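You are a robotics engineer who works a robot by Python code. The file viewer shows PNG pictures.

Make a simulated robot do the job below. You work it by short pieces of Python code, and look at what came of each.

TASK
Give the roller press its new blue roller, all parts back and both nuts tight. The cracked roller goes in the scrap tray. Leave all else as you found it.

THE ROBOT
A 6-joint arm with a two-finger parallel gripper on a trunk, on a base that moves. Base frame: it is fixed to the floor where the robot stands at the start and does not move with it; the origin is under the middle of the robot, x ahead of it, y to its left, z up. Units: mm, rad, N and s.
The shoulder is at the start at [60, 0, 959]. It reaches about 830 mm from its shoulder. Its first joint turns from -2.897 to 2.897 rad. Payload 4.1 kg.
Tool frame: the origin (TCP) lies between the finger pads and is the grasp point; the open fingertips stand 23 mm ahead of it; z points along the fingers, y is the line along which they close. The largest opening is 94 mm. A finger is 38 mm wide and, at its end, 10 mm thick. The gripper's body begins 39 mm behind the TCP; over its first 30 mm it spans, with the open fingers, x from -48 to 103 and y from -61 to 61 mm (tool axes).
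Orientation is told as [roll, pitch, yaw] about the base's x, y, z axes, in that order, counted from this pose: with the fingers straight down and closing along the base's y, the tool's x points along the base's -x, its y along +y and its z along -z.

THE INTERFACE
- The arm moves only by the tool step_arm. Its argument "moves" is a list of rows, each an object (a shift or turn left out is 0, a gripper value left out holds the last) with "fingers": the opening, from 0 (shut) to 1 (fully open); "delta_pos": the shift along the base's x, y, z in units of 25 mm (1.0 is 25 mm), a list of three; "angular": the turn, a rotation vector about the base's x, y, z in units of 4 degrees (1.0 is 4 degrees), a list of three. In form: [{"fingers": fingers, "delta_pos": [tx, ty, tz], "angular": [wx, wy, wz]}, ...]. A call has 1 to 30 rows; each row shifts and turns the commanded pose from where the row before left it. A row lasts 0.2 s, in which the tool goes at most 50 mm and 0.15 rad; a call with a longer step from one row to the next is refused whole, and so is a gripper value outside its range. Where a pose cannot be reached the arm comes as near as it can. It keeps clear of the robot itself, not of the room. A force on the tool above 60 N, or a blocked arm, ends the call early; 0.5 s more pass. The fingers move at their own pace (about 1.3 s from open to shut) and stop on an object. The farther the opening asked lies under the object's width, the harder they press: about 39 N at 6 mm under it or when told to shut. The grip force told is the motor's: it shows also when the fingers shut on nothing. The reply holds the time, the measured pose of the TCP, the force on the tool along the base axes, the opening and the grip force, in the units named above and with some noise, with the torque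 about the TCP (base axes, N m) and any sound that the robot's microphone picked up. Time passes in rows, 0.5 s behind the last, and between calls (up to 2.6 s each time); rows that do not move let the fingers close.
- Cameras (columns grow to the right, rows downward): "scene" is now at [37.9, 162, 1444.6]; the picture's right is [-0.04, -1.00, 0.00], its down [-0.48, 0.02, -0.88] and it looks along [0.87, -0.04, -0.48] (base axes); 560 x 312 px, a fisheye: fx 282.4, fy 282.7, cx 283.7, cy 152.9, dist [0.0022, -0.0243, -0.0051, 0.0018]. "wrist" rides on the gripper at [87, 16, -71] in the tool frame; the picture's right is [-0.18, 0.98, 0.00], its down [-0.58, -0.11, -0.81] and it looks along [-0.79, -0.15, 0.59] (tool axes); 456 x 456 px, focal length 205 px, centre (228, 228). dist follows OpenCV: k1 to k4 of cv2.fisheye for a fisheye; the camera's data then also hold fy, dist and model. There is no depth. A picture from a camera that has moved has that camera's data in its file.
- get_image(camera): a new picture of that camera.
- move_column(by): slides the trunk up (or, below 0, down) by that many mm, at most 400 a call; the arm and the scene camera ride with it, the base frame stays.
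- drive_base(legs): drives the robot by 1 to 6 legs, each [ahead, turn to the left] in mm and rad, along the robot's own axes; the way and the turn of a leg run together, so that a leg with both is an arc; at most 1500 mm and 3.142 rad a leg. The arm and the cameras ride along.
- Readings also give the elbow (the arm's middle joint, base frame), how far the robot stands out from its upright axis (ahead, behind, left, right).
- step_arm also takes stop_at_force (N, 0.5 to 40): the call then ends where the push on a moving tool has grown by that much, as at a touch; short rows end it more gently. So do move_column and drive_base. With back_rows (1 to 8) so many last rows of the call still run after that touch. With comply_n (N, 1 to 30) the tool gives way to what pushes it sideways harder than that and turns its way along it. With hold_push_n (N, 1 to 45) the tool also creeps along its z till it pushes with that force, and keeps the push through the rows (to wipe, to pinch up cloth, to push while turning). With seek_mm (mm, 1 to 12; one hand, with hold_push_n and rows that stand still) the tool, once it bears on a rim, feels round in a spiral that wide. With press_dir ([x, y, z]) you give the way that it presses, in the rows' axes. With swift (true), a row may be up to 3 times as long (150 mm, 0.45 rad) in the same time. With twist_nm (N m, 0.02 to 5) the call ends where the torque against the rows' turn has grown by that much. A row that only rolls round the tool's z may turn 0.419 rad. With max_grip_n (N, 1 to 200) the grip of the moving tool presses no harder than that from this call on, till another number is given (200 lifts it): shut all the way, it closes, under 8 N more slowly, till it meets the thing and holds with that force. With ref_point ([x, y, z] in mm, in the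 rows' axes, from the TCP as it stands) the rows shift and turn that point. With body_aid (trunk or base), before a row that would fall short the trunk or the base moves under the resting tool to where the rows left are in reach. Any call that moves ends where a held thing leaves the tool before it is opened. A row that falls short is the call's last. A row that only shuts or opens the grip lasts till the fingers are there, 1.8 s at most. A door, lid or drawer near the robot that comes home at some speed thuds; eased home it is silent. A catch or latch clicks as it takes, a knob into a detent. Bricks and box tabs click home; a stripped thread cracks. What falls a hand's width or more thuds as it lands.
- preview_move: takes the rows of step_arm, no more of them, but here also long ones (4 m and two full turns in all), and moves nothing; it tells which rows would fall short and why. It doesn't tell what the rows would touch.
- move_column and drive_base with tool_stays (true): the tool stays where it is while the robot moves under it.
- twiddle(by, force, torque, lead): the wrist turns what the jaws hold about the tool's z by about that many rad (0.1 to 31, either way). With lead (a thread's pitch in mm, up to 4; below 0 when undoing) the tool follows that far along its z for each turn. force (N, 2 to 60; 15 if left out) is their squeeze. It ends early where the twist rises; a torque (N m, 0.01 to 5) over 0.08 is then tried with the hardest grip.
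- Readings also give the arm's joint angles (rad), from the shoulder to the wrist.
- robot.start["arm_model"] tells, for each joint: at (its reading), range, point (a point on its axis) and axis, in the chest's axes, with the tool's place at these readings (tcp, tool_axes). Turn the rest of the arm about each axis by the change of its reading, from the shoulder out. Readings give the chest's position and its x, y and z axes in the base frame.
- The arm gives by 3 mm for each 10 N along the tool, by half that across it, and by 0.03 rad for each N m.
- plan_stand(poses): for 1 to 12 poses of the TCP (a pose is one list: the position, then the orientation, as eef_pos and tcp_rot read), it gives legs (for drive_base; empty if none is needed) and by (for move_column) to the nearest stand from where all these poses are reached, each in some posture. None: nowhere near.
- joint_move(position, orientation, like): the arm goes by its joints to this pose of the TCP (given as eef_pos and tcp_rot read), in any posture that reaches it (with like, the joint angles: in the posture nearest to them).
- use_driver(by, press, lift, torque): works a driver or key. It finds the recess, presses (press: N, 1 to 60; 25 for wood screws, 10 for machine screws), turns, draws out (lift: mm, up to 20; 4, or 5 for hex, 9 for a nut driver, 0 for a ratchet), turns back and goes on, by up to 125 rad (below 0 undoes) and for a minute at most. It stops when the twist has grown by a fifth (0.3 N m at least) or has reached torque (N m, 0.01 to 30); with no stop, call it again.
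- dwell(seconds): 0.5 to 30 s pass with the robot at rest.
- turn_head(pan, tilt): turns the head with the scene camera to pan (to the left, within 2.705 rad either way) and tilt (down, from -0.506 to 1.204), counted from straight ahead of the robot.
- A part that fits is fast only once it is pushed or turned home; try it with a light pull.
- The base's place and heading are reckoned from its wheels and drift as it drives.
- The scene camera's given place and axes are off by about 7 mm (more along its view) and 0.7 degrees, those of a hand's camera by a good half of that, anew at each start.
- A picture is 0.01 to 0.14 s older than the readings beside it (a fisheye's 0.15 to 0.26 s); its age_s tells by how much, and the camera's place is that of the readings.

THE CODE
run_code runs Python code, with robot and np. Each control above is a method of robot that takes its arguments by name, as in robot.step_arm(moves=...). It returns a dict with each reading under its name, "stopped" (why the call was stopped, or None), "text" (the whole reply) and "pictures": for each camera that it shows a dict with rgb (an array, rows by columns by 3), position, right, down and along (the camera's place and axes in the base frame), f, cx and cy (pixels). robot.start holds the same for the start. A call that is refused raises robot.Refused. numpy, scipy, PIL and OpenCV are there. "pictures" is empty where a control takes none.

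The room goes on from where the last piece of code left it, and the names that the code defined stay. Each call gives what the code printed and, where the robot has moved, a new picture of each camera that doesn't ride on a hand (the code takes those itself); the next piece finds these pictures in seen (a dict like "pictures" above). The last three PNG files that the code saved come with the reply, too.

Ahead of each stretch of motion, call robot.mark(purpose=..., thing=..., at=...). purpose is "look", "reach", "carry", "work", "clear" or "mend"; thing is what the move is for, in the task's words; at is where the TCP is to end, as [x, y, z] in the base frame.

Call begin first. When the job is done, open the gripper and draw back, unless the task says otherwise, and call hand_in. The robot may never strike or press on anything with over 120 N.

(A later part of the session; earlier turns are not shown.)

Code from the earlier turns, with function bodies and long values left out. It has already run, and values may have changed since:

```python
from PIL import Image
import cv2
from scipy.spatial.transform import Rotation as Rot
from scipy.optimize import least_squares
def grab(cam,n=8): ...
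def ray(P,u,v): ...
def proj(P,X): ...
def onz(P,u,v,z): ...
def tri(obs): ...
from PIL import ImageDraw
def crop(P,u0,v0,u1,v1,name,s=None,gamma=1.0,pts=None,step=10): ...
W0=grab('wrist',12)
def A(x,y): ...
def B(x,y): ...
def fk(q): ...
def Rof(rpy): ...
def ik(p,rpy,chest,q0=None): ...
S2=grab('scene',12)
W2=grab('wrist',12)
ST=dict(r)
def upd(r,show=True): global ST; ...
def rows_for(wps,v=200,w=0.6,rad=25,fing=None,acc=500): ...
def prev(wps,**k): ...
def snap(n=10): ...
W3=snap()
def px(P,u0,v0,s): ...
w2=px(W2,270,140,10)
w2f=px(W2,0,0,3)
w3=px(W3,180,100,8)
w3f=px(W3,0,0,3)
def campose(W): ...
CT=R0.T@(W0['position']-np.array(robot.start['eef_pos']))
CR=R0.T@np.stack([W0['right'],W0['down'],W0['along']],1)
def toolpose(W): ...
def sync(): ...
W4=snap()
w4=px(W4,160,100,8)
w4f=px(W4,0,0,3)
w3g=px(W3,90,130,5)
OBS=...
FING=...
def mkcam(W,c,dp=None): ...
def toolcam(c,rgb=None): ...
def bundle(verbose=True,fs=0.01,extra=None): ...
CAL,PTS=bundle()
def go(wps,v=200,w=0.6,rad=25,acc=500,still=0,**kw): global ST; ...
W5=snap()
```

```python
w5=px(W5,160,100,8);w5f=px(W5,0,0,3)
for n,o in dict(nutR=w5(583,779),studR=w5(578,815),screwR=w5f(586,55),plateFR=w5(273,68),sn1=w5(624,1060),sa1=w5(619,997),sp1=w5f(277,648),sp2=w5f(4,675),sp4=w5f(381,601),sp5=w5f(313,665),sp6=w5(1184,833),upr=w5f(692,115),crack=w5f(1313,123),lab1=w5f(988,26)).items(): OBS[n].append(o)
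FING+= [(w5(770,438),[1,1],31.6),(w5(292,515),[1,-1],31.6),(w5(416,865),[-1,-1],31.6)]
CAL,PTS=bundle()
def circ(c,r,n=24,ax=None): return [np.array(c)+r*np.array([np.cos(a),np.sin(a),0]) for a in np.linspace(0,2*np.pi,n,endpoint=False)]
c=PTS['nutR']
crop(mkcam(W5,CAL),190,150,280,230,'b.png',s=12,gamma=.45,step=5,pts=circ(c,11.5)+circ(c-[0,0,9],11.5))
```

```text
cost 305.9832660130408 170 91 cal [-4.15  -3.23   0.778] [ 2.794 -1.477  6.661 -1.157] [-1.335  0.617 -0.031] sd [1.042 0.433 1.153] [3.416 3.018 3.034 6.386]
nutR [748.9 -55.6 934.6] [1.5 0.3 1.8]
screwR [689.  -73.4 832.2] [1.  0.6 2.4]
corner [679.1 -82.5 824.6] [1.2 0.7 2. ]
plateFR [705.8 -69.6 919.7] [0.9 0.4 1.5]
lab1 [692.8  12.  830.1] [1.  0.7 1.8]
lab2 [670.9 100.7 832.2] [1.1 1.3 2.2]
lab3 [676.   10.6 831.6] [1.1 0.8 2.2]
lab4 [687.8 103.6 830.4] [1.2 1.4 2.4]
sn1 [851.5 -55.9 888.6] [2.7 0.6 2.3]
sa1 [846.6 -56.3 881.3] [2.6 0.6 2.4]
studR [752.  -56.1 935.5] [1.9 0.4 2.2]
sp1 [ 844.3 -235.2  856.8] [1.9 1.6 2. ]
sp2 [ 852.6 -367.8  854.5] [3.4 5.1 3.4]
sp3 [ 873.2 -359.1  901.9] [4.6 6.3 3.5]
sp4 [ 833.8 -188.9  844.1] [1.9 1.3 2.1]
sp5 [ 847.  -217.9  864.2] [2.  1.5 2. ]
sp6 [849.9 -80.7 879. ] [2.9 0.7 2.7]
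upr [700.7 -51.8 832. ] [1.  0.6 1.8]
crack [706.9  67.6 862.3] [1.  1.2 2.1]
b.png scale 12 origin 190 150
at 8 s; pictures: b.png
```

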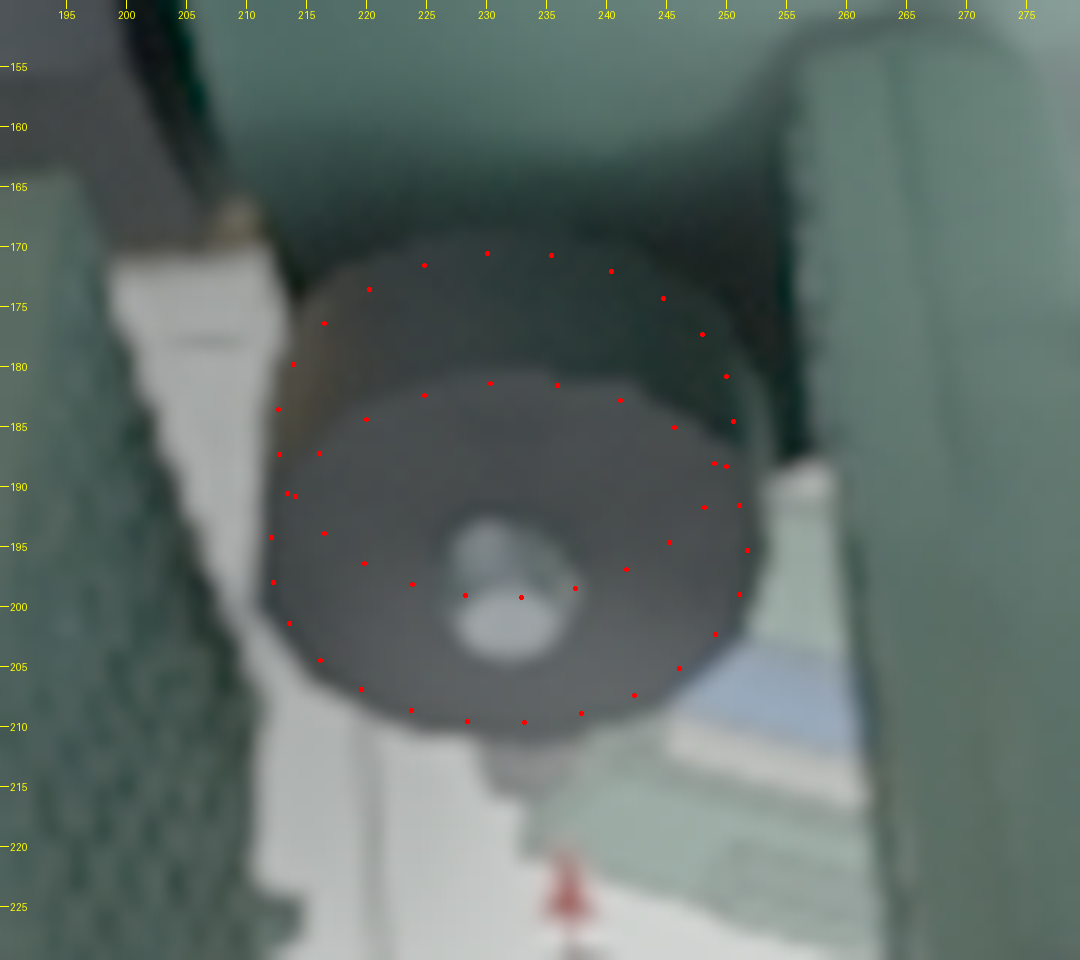

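```python
OBS['sp6'].pop()
CAL,PTS=bundle(False)
go([([749.3,-55.7,947.3],0.1)],v=30)
robot.mark(purpose='work',thing='right nut',at=[749.3,-55.7,948.5])
r=upd(robot.twiddle(by=-6.28,force=15,torque=0.8,lead=-1.0));print(sync())
W6=snap()
crop(W6,0,0,456,300,'a.png',s=3,gamma=.7,step=20)
crop(mkcam(W6,CAL),190,150,280,230,'b.png',s=12,gamma=.45,step=5,pts=circ(PTS['nutR'],12))
```

```text
cost 22.178738186197307 168 91 cal [-4.185 -3.21   0.829] [ 2.564 -1.652  6.588 -1.785] [-1.334  0.62  -0.034] sd [1.048 0.431 1.157] [3.424 3.019 3.018 6.451]
{'stopped': None, 't': 8.1, 'eef_pos': [749.0, -53.9, 946.3], 'tcp_rot': [-0.005, 0.006, 0.101], 'force': [0.2, -0.4, 0.5], 'ft_torque': [0.0, -0.01, -0.01], 'finger_gap': 31.6, 'gripper_force': 0.2, 'joint angles': [0.106, 0.497, 0.0, 1.457, -0.007, 1.192, -0.202]}
  >> joints allow a turn about the tool's z of: [3.142, -2.793]
  settled [750.365 -54.907 945.969] [-0.006  0.007  0.1  ]
{'stopped': None, 't': 26.6, 'eef_pos': [747.4, -56.4, 949.1], 'tcp_rot': [-0.007, 0.008, 0.102], 'force': [0.0, -0.3, -0.2], 'ft_torque': [0.01, 0.01, -0.02], 'finger_gap': 39.1, 'gripper_force': 0.1, 'joint angles': [0.106, 0.492, 0.0, 1.459, -0.007, 1.199, -0.204]}
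  >> mean force: [-0.45, -0.31, -2.64]
  >> fingers rolled: -6.283
  >> strokes: 4
(array([748.338, -55.166, 949.808]), array([-0.005,  0.008,  0.102]))
a.png scale 3 origin 0 0
b.png scale 12 origin 190 150
at 27 s; pictures: scene, a.png, b.png
```

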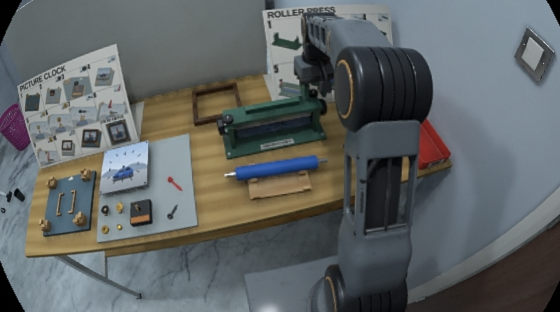

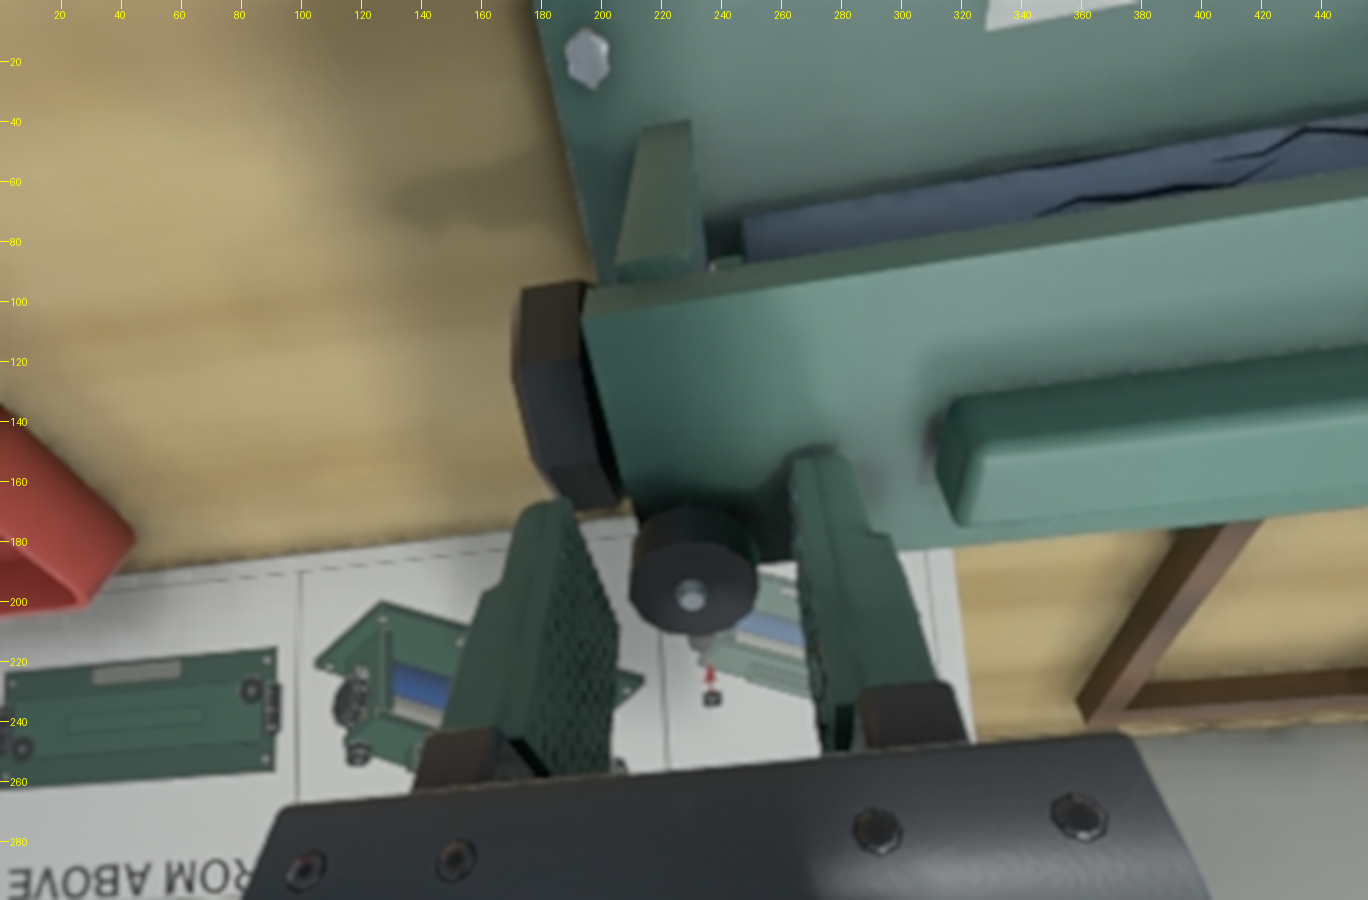

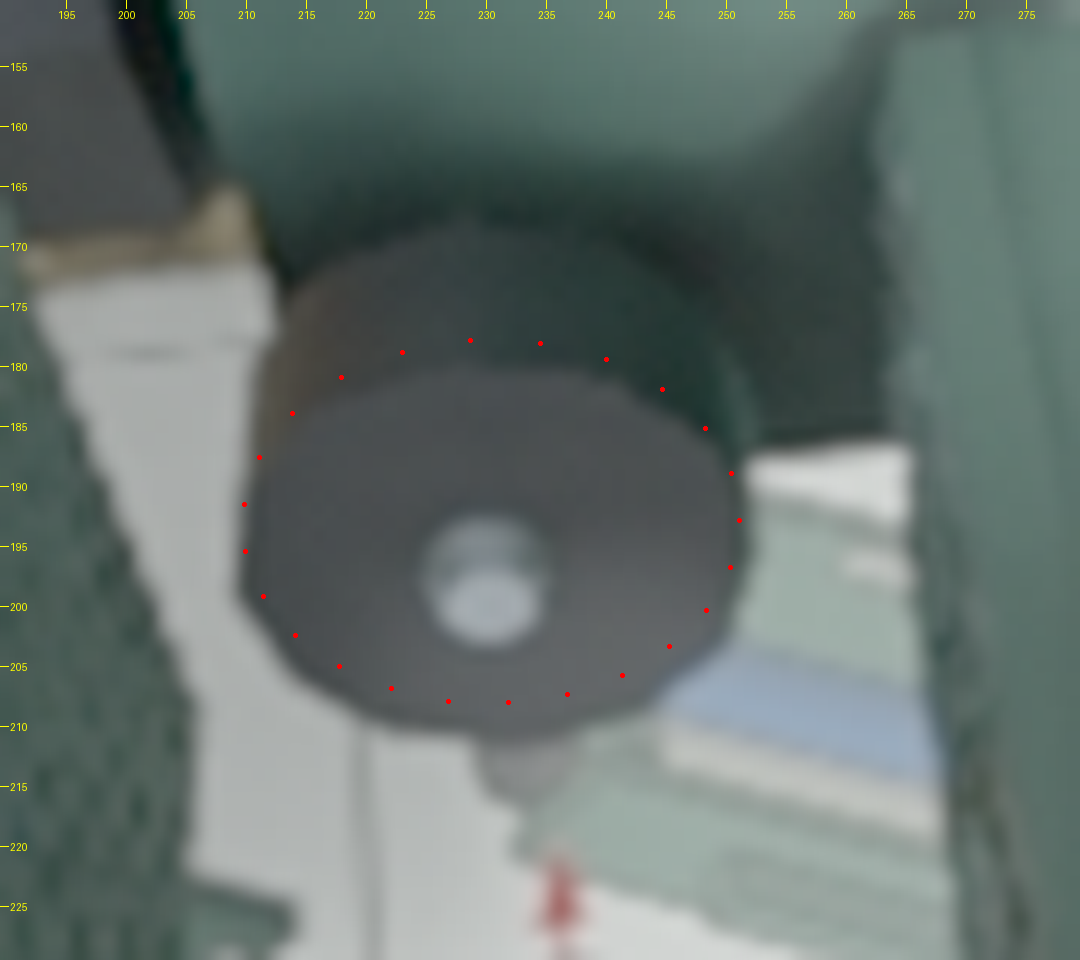

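```python
robot.mark(purpose='work',thing='right nut',at=[749,-55.7,955])
r=upd(robot.twiddle(by=-25.1,force=15,lead=-1.0));print(sync())
W7=snap()
crop(W7,0,0,456,300,'a.png',s=3,gamma=.7,step=20)
crop(mkcam(W7,CAL),190,150,280,230,'b.png',s=12,gamma=.45,step=5,pts=circ(PTS['nutR'],12))
```

```text
{'stopped': 'it has come off its thread and is still held', 't': 76.7, 'eef_pos': [747.3, -56.0, 956.0], 'tcp_rot': [0.004, 0.003, 2.553], 'force': [-0.4, 0.3, -0.1], 'ft_torque': [0.0, -0.01, -0.03], 'finger_gap': 24.8, 'gripper_force': 13.9, 'joint angles': [0.106, 0.478, 0.0, 1.456, -0.007, 1.206, -2.656]}
  >> fingers rolled: -21.293
  >> strokes: 8
  >> stopped: it has come off its thread and is still held
(array([748.122, -55.189, 955.974]), array([0.007, 0.004, 2.556]))
a.png scale 3 origin 0 0
b.png scale 12 origin 190 150
at 77 s; pictures: scene, a.png, b.png
```

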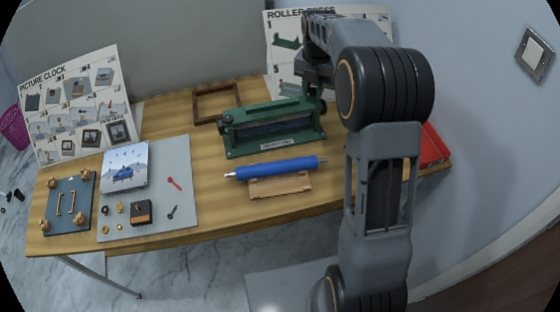

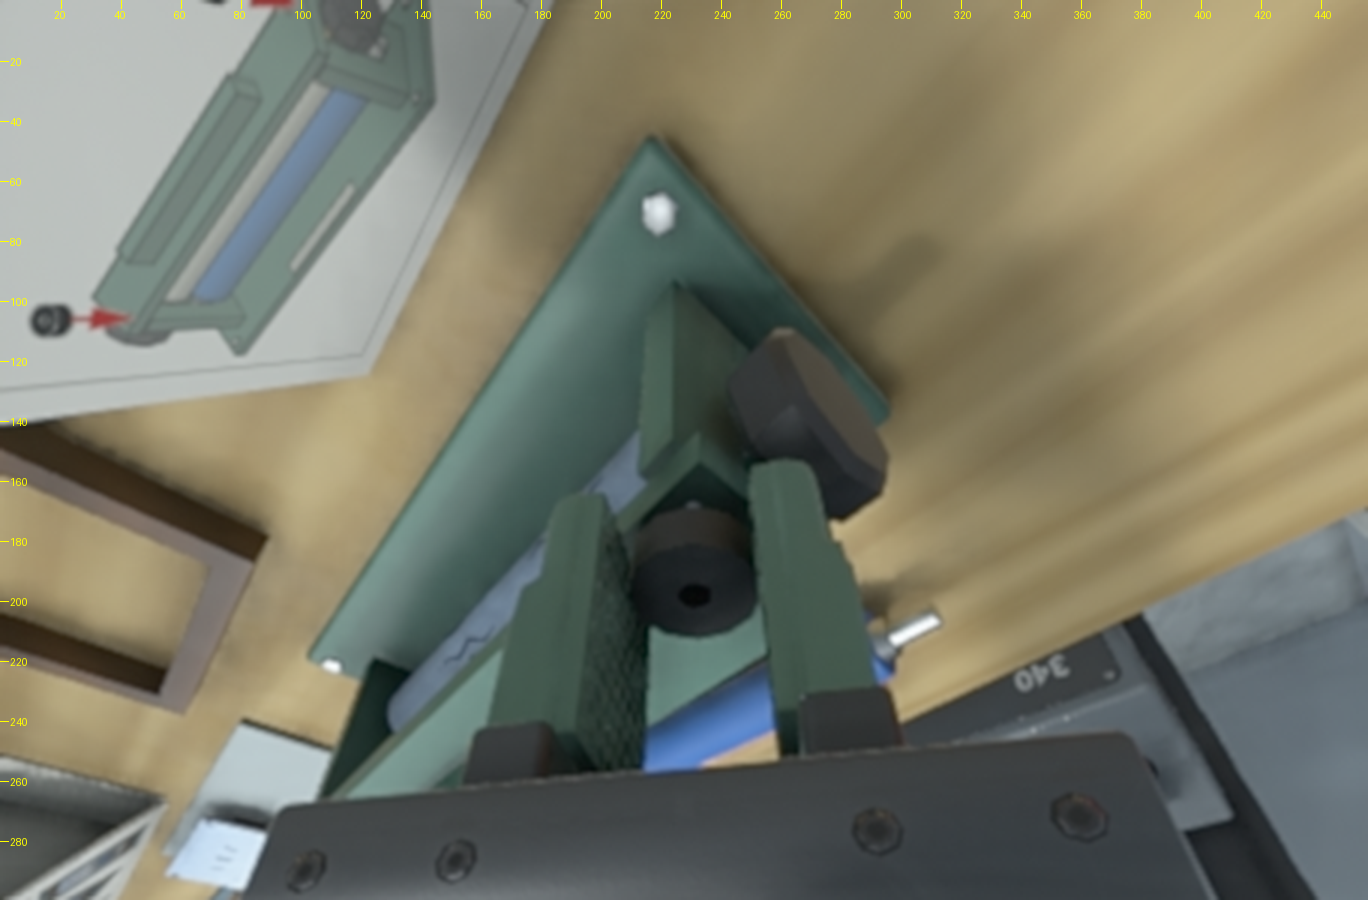

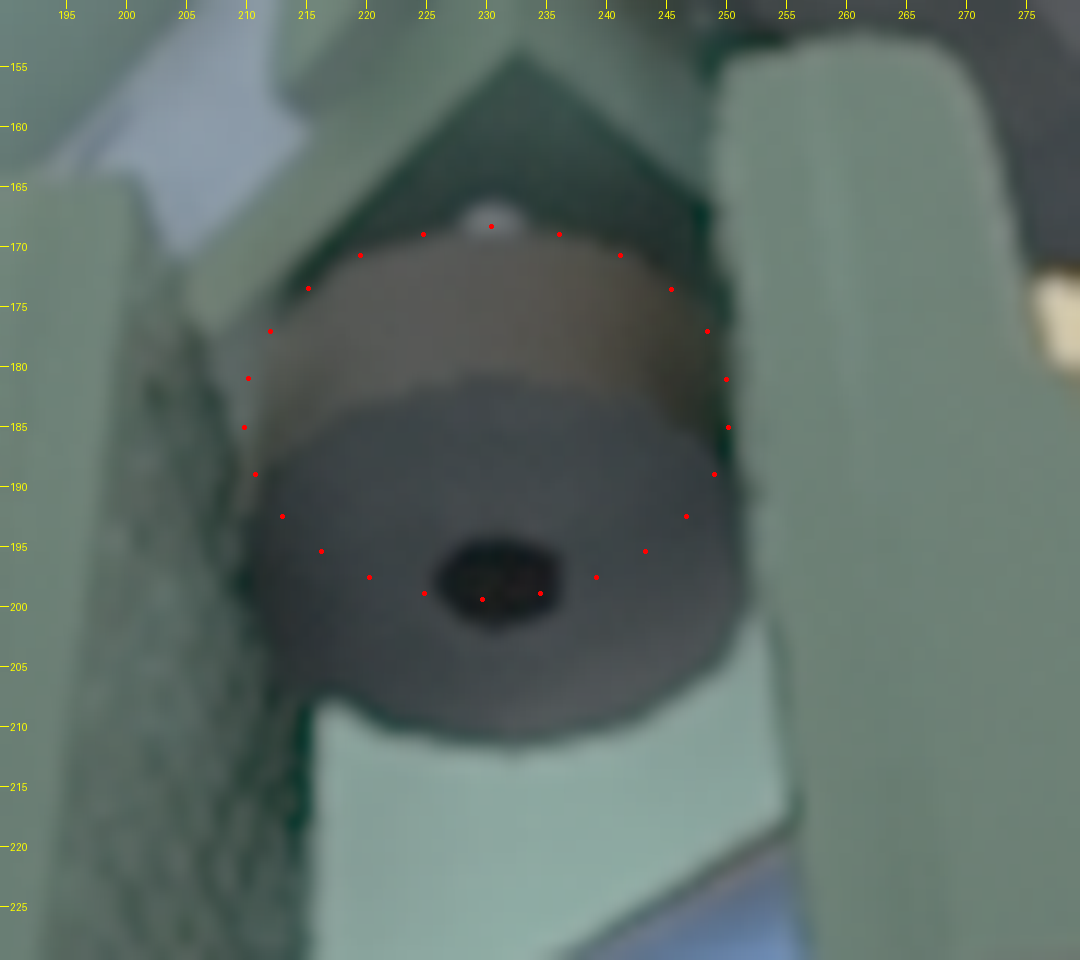

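```python
C0=mkcam(W0,CAL);C2=mkcam(W2,CAL);C3=mkcam(W3,CAL)
def ortho(P,z,x0=480,x1=900,y0=-450,y1=330,s=2,name='o.png',gamma=.7):
    xs=np.arange(x1,x0,-1/s);ys=np.arange(y1,y0,-1/s);X,Y=np.meshgrid(xs,ys,indexing='ij')
    Q=np.stack([X.ravel(),Y.ravel(),np.full(X.size,z)],1);uv=proj(P,Q);uv[(Q-P['position'])@P['along']<1]=-9
    uv=uv.reshape(*X.shape,2).astype(np.float32)
    a=cv2.remap(P['rgb'].astype(np.float32),uv[...,0],uv[...,1],cv2.INTER_CUBIC)
    im=Image.fromarray((np.clip(a/255,0,1)**gamma*255).astype(np.uint8));d=ImageDraw.Draw(im)
    st=20 if s<5 else 10 if s<10 else 5
    for x in range(int(x0//st+1)*st,int(x1),st): d.line([0,(x1-x)*s,8,(x1-x)*s],fill='red');d.text((10,(x1-x)*s-5),str(x),fill='red')
    for y in range(int(y0//st+1)*st,int(y1),st): d.line([(y1-y)*s,0,(y1-y)*s,8],fill='red');d.text(((y1-y)*s-9,9),str(y),fill='red')
    im.save(name);return im
ortho(C2,825,name='a.png');ortho(C0,835,x0=460,x1=720,y0=-100,y1=300,s=3,name='b.png')
crop(S2,215,145,335,205,'c.png',s=12,gamma=1.2,step=5)
```

```text
c.png scale 12 origin 215 145
at 77 s; pictures: a.png, b.png, c.png
```

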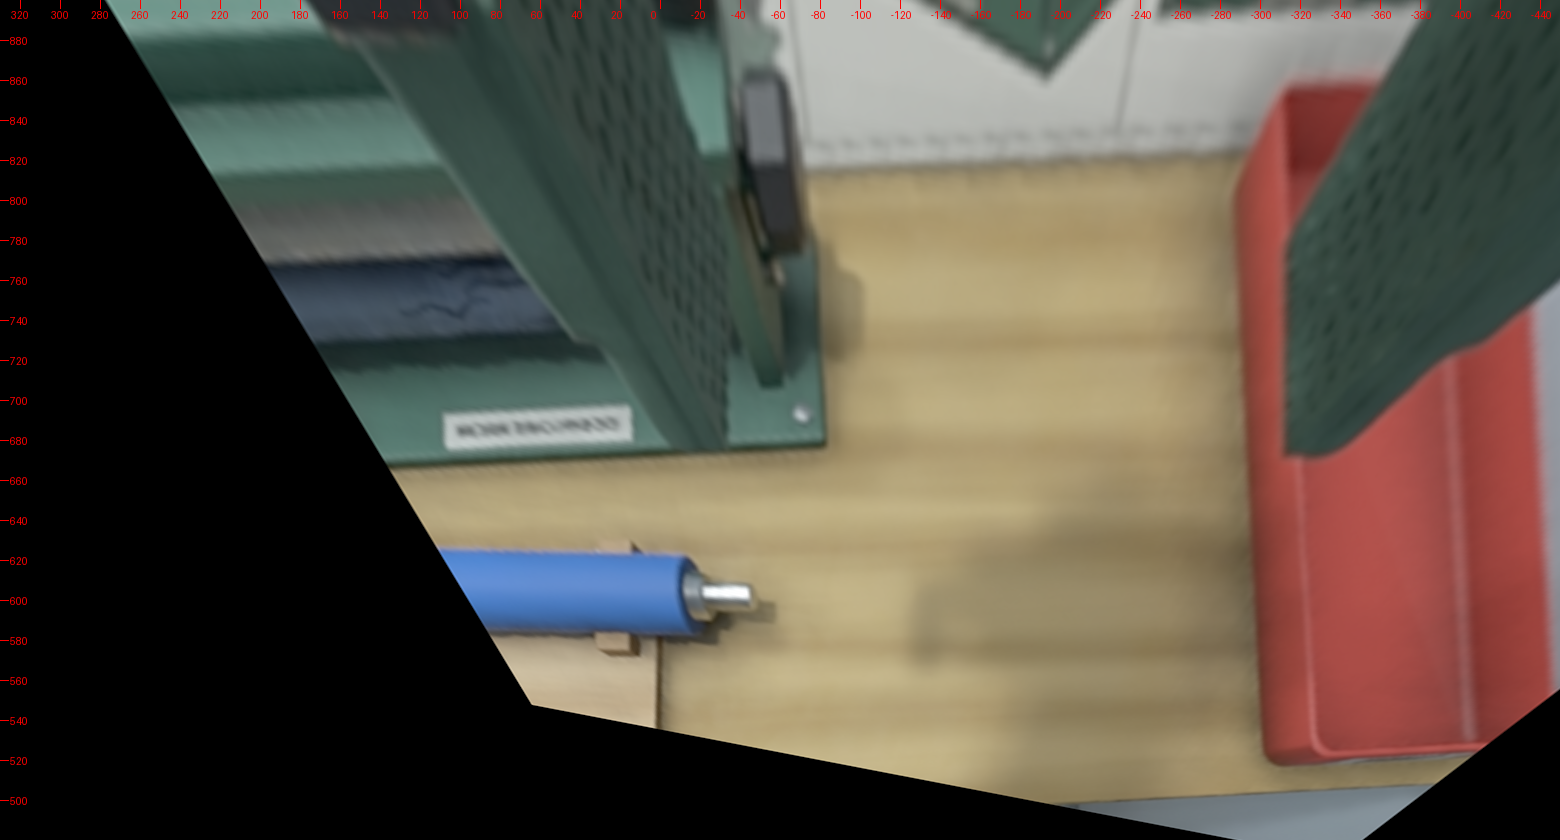

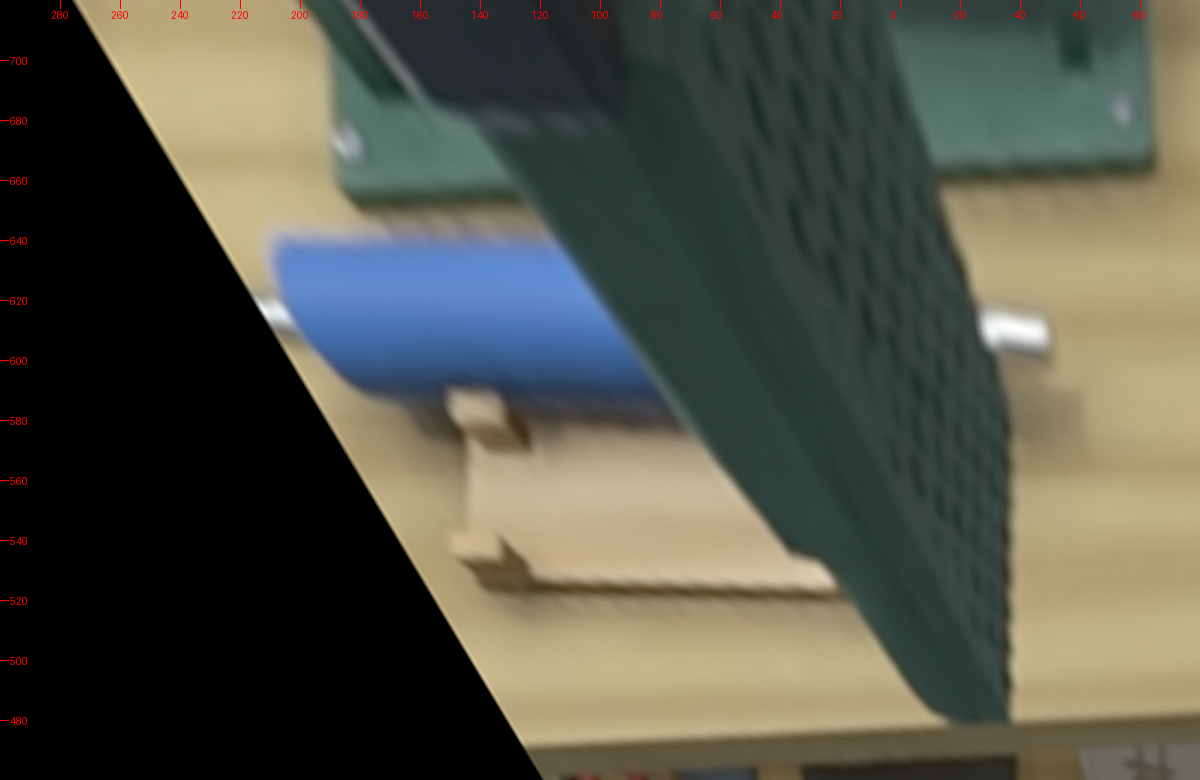

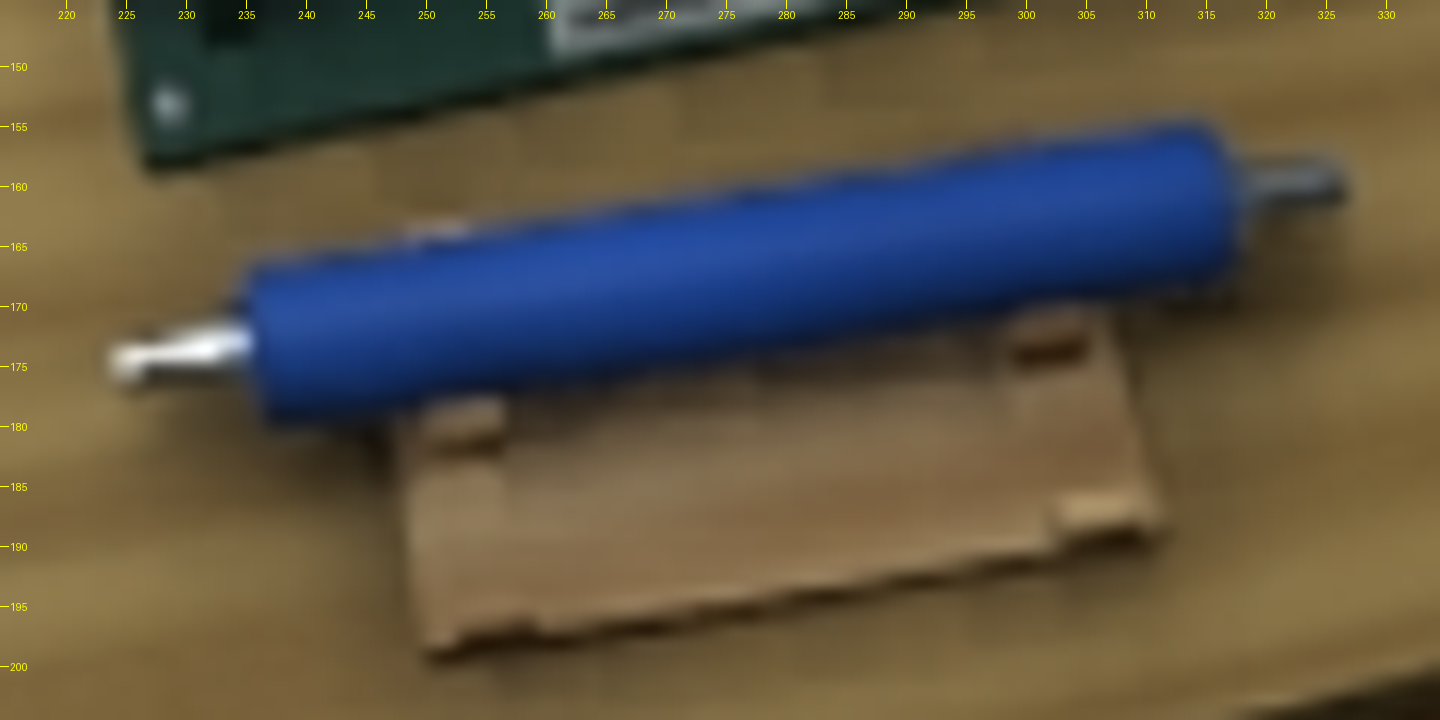

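```python
robot.mark(purpose='carry',thing='right nut',at=[620,-100,851])
go([([748.3,-55.3,992],2.55),([625,-100,975],0.7),([620,-100,866],0.1)],v=150,w=0.7,rad=14)
W8=snap()
crop(W8,0,0,456,300,'a.png',s=3,gamma=.7,step=20)
crop(W8,190,150,280,230,'b.png',s=12,gamma=.45,step=5)
```

```text
{'stopped': None, 't': 81.1, 'eef_pos': [618.2, -102.7, 866.3], 'tcp_rot': [0.004, -0.001, 0.101], 'force': [-0.2, -0.1, 0.1], 'ft_torque': [-0.01, -0.01, 0.0], 'finger_gap': 24.4, 'gripper_force': 36.7, 'joint angles': [0.269, 0.264, 0.0, 2.07, 0.003, 0.81, -0.372]}
  >> joints allow a turn about the tool's z of: [3.316, -2.618]
  settled [ 617.571 -102.899  867.994] [ 0.004 -0.001  0.101]
a.png scale 3 origin 0 0
b.png scale 12 origin 190 150
at 81 s; pictures: scene, a.png, b.png
```

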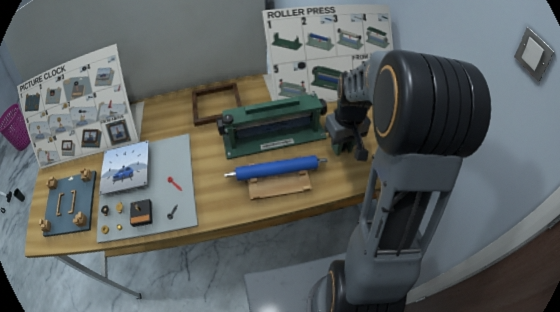

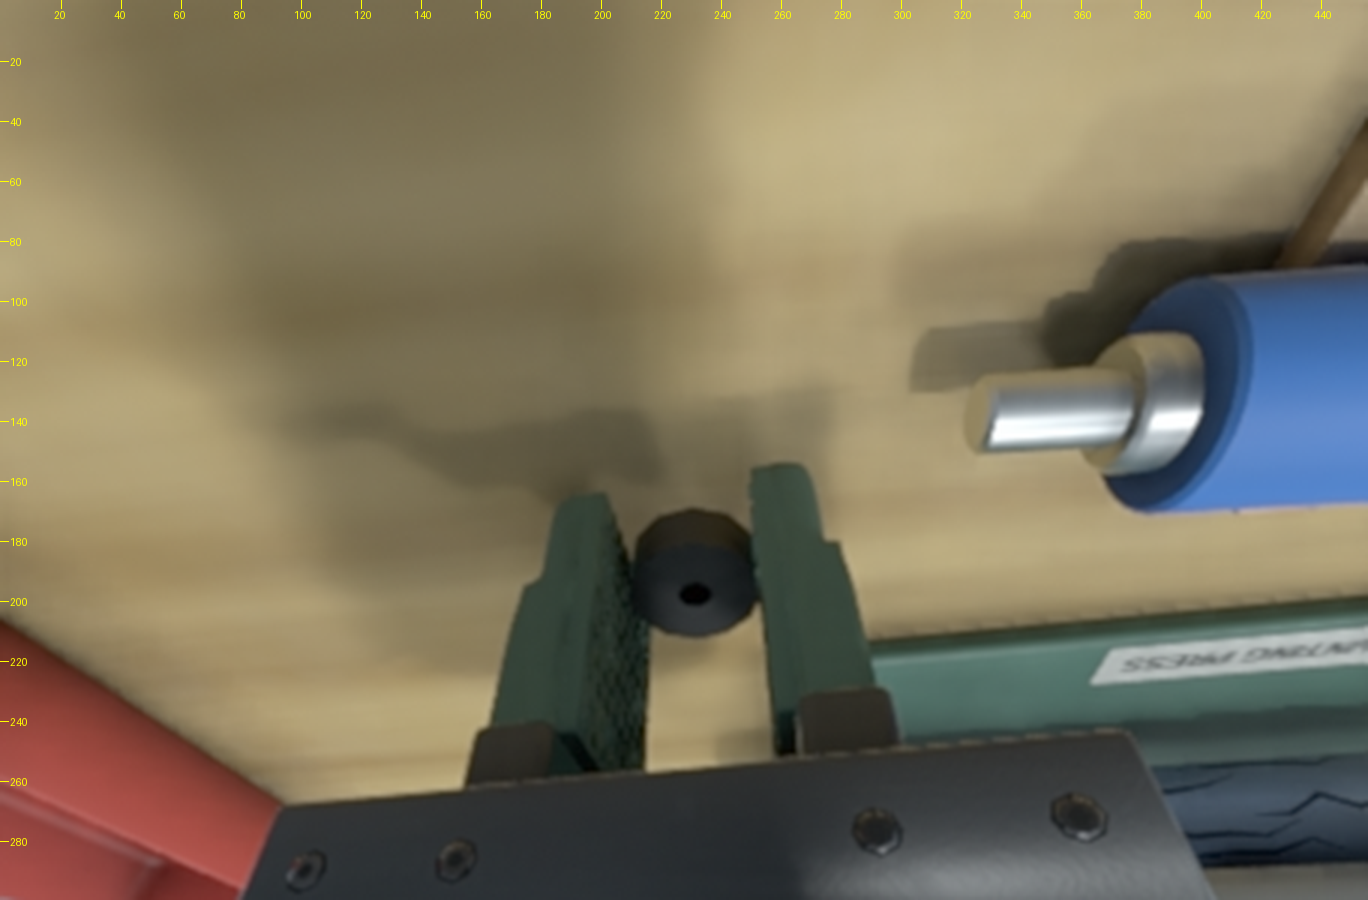

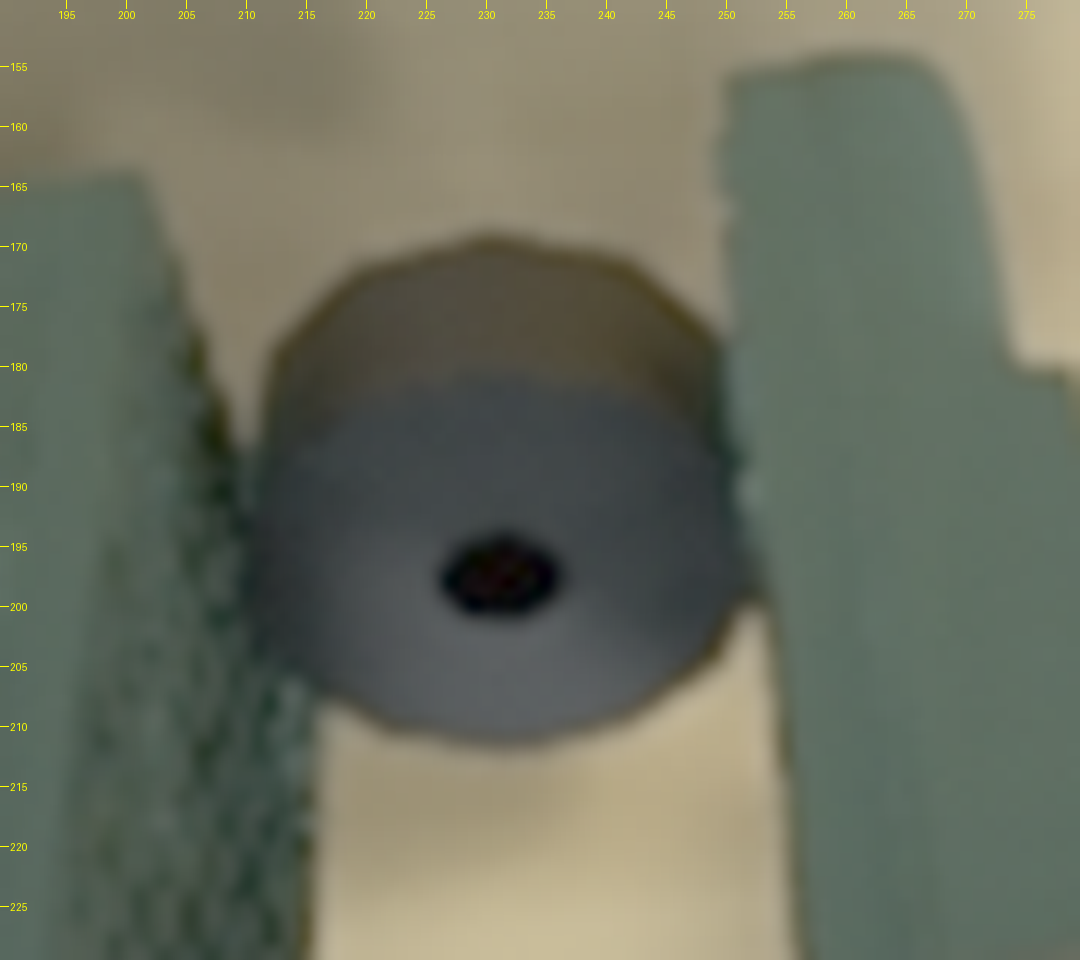

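```python
go([([618,-102.5,844],0.1)],v=14,stop_at_force=2.5)
W9=snap();NUT1=toolpose(W9)
crop(W9,150,110,310,270,'b.png',s=7,gamma=.6,step=5)
```

```text
{'stopped': "stopped in row 9: the force on the tool changed by as much as was asked; the commanded pose now lies on the row's line, as far along as the tool got", 't': 83.5, 'eef_pos': [618.5, -100.4, 846.4], 'tcp_rot': [0.004, 0.0, 0.105], 'force': [-0.1, 0.1, 0.3], 'ft_torque': [-0.04, 0.01, 0.02], 'finger_gap': 24.4, 'gripper_force': 37.2, 'joint angles': [0.265, 0.309, 0.0, 2.084, 0.003, 0.75, -0.372]}
  >> joints allow a turn about the tool's z of: [3.316, -2.618]
  >> stopped in row 9: the force on the tool changed by as much as was asked; the commanded pose now lies on the row's line, as far along as the tool got
  settled [ 618.433 -100.918  845.907] [0.005 0.    0.104]
b.png scale 7 origin 150 110
at 83 s; pictures: scene, b.png
```

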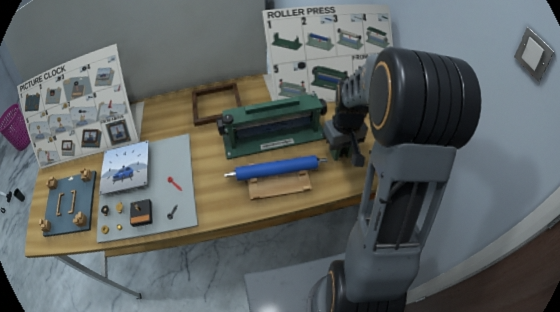

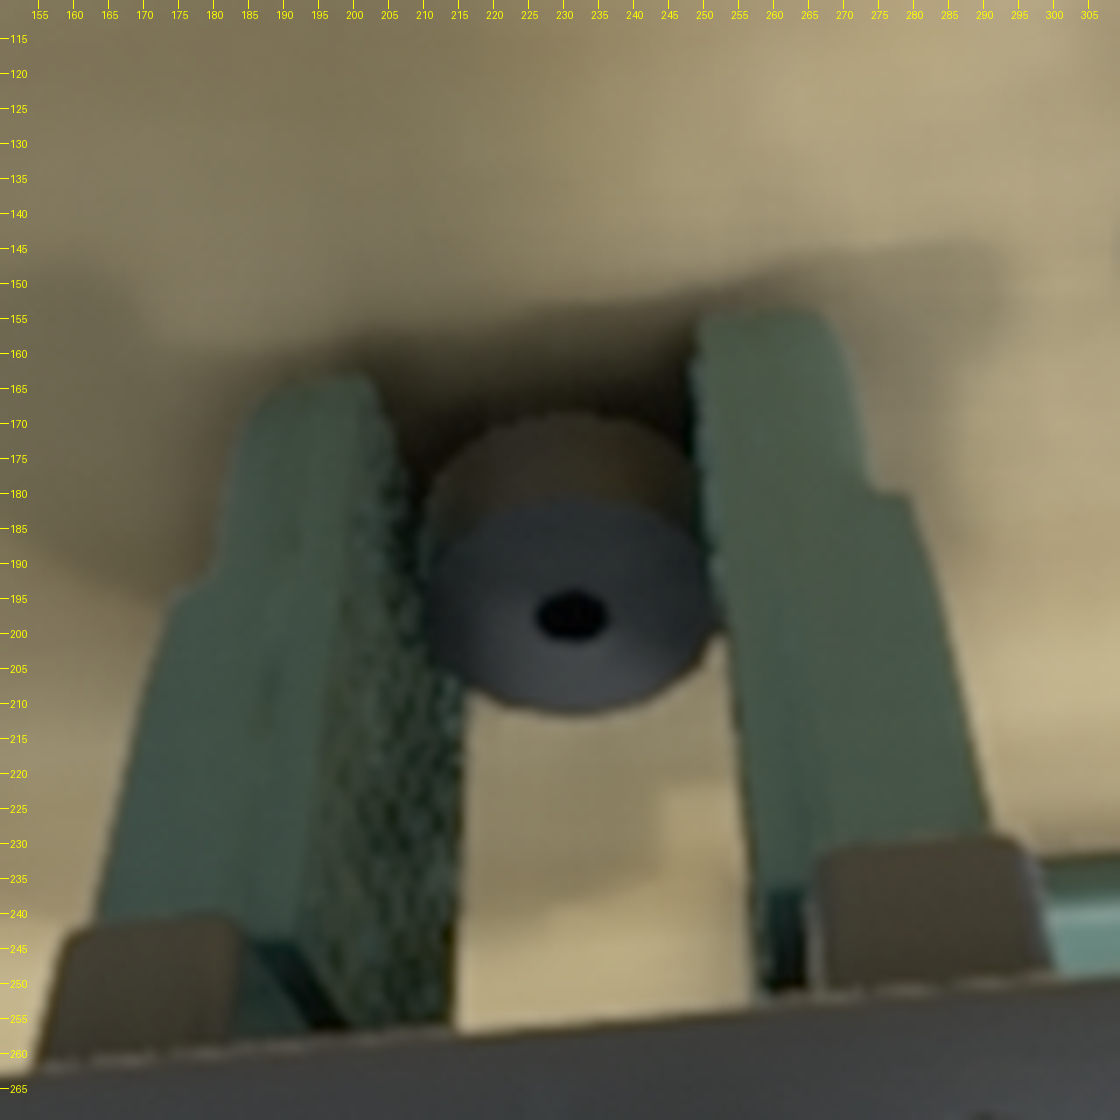

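```python
def grip(g,**k): return upd(robot.step_arm(moves=[{'fingers':float(g/94)}],**k))
nl=onz(C0,*B(1159,887)[1:],937);print(nl)
robot.mark(purpose='clear',thing='right nut',at=[618.4,-101,846])
grip(38)
W10=snap();crop(W10,150,110,310,270,'c.png',s=5,gamma=.6,step=10)
robot.mark(purpose='reach',thing='left nut',at=[float(nl[0]),float(nl[1]),947])
go([([618.4,-101,965],0.1),([640,120,1010],0.05)],v=220,rad=50)
W11=snap();S4=grab('scene')
crop(W11,0,0,456,300,'a.png',s=3,gamma=.7,step=20)
```

```text
[701.32  172.938 937.   ]
{'stopped': None, 't': 84.2, 'eef_pos': [618.5, -100.3, 846.3], 'tcp_rot': [0.004, 0.0, 0.105], 'force': [-0.1, 0.6, 0.2], 'ft_torque': [-0.02, -0.01, -0.02], 'finger_gap': 38.5, 'gripper_force': 0.0, 'joint angles': [0.265, 0.309, 0.0, 2.084, 0.003, 0.75, -0.372]}
  >> mean force: [0.04, -0.41, 0.41]
  >> joints allow a turn about the tool's z of: [3.316, -2.618]
c.png scale 5 origin 150 110
{'stopped': None, 't': 86.7, 'eef_pos': [638.7, 120.9, 1010.5], 'tcp_rot': [-0.013, -0.001, 0.048], 'force': [-0.4, 0.6, -0.1], 'ft_torque': [0.0, 0.0, 0.04], 'finger_gap': 38.5, 'gripper_force': 0.0, 'joint angles': [-0.305, 0.141, 0.0, 1.759, -0.014, 1.243, 0.265]}
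  >> joints allow a turn about the tool's z of: [2.618, -3.142]
  settled [ 637.93   120.664 1011.714] [-0.012 -0.     0.046]
a.png scale 3 origin 0 0
at 87 s; pictures: scene, c.png, a.png
```

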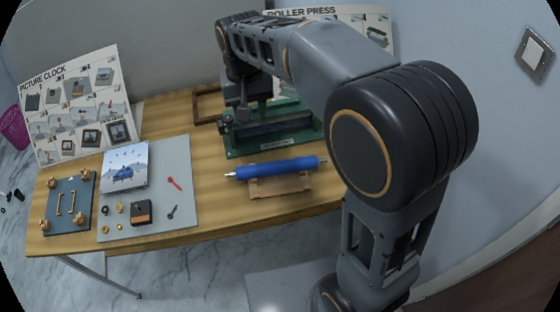

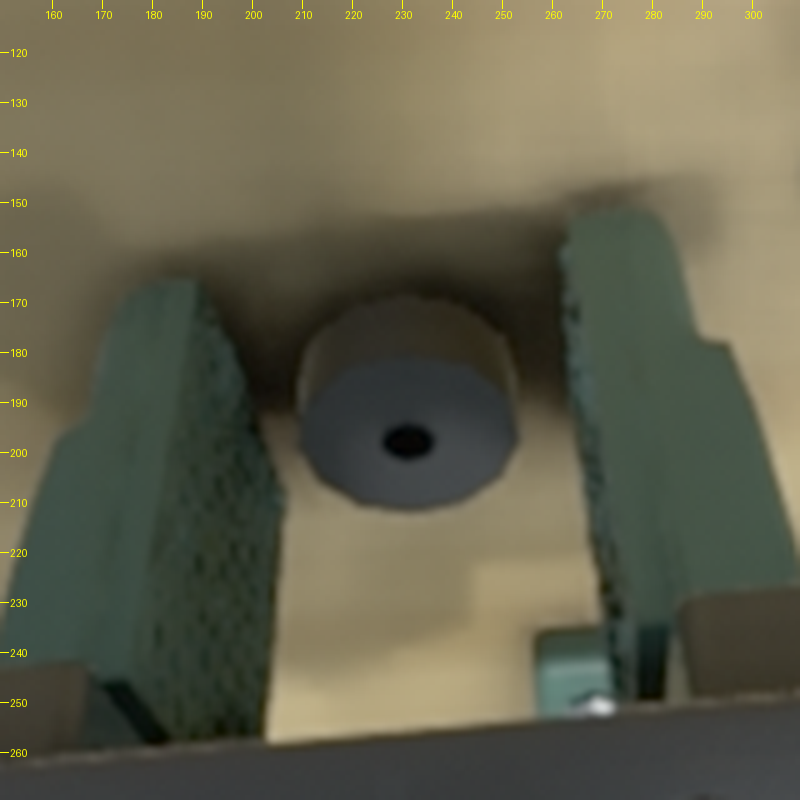

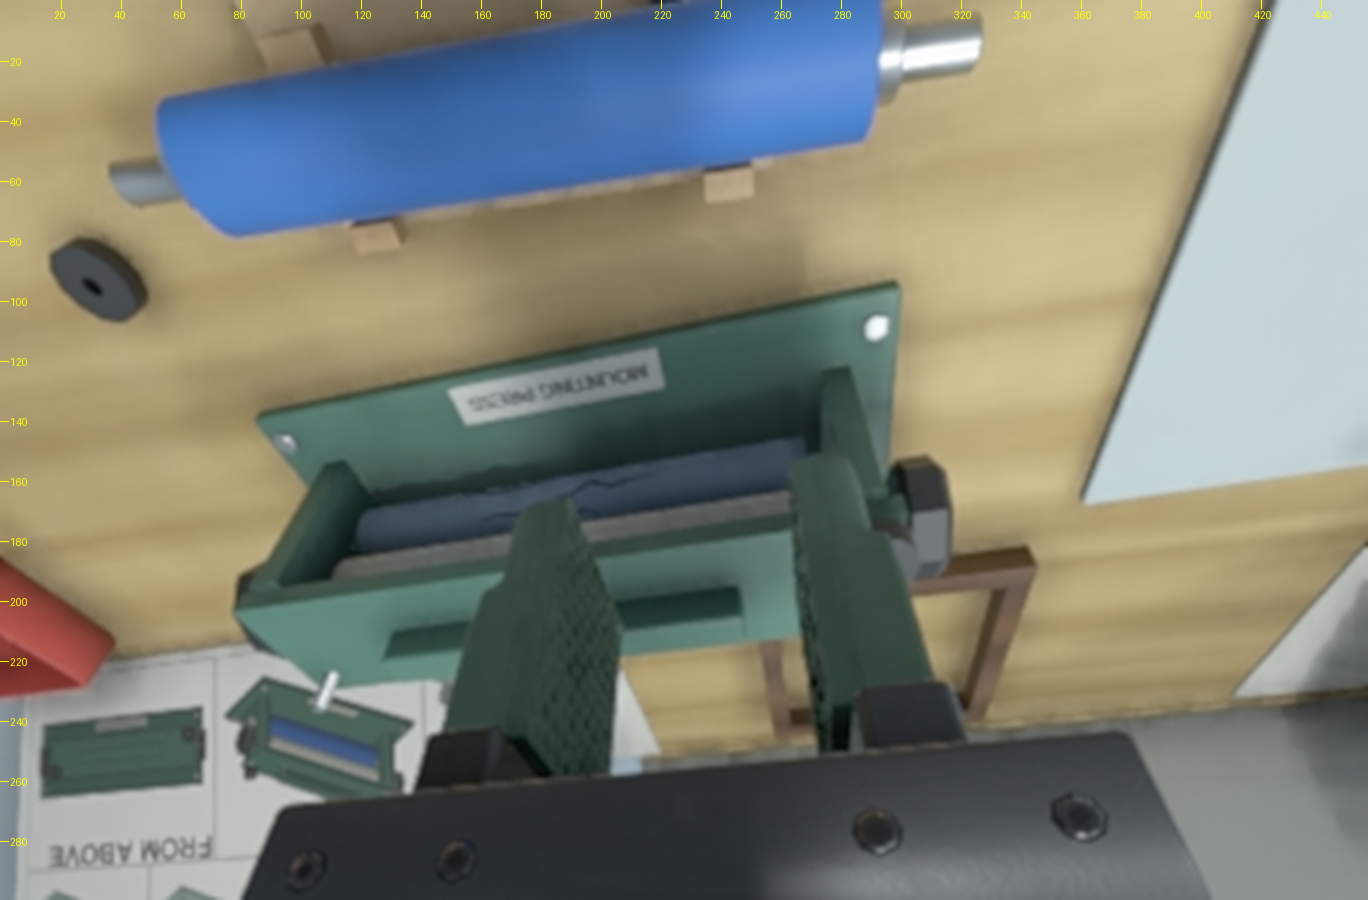

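```python
go([([699,171,978],0.05)],v=130)
W12=snap()
crop(W12,0,0,456,300,'a.png',s=3,gamma=.7,step=20)
crop(W12,160,100,310,250,'b.png',s=8,gamma=.6,step=5)
crop(W11,0,70,180,270,'c.png',s=6,gamma=.6,step=10)
```

```text
{'stopped': None, 't': 88.1, 'eef_pos': [702.3, 171.4, 975.7], 'tcp_rot': [0.003, 0.0, 0.046], 'force': [-0.7, 0.1, -0.3], 'ft_torque': [0.0, 0.01, 0.02], 'finger_gap': 38.5, 'gripper_force': 0.0, 'joint angles': [-0.36, 0.405, 0.0, 1.504, 0.002, 1.23, 0.312]}
  >> joints allow a turn about the tool's z of: [2.618, -3.316]
  settled [702.212 170.517 976.157] [ 0.001 -0.002  0.045]
a.png scale 3 origin 0 0
b.png scale 8 origin 160 100
c.png scale 6 origin 0 70
at 88 s; pictures: scene, a.png, b.png, c.png
```

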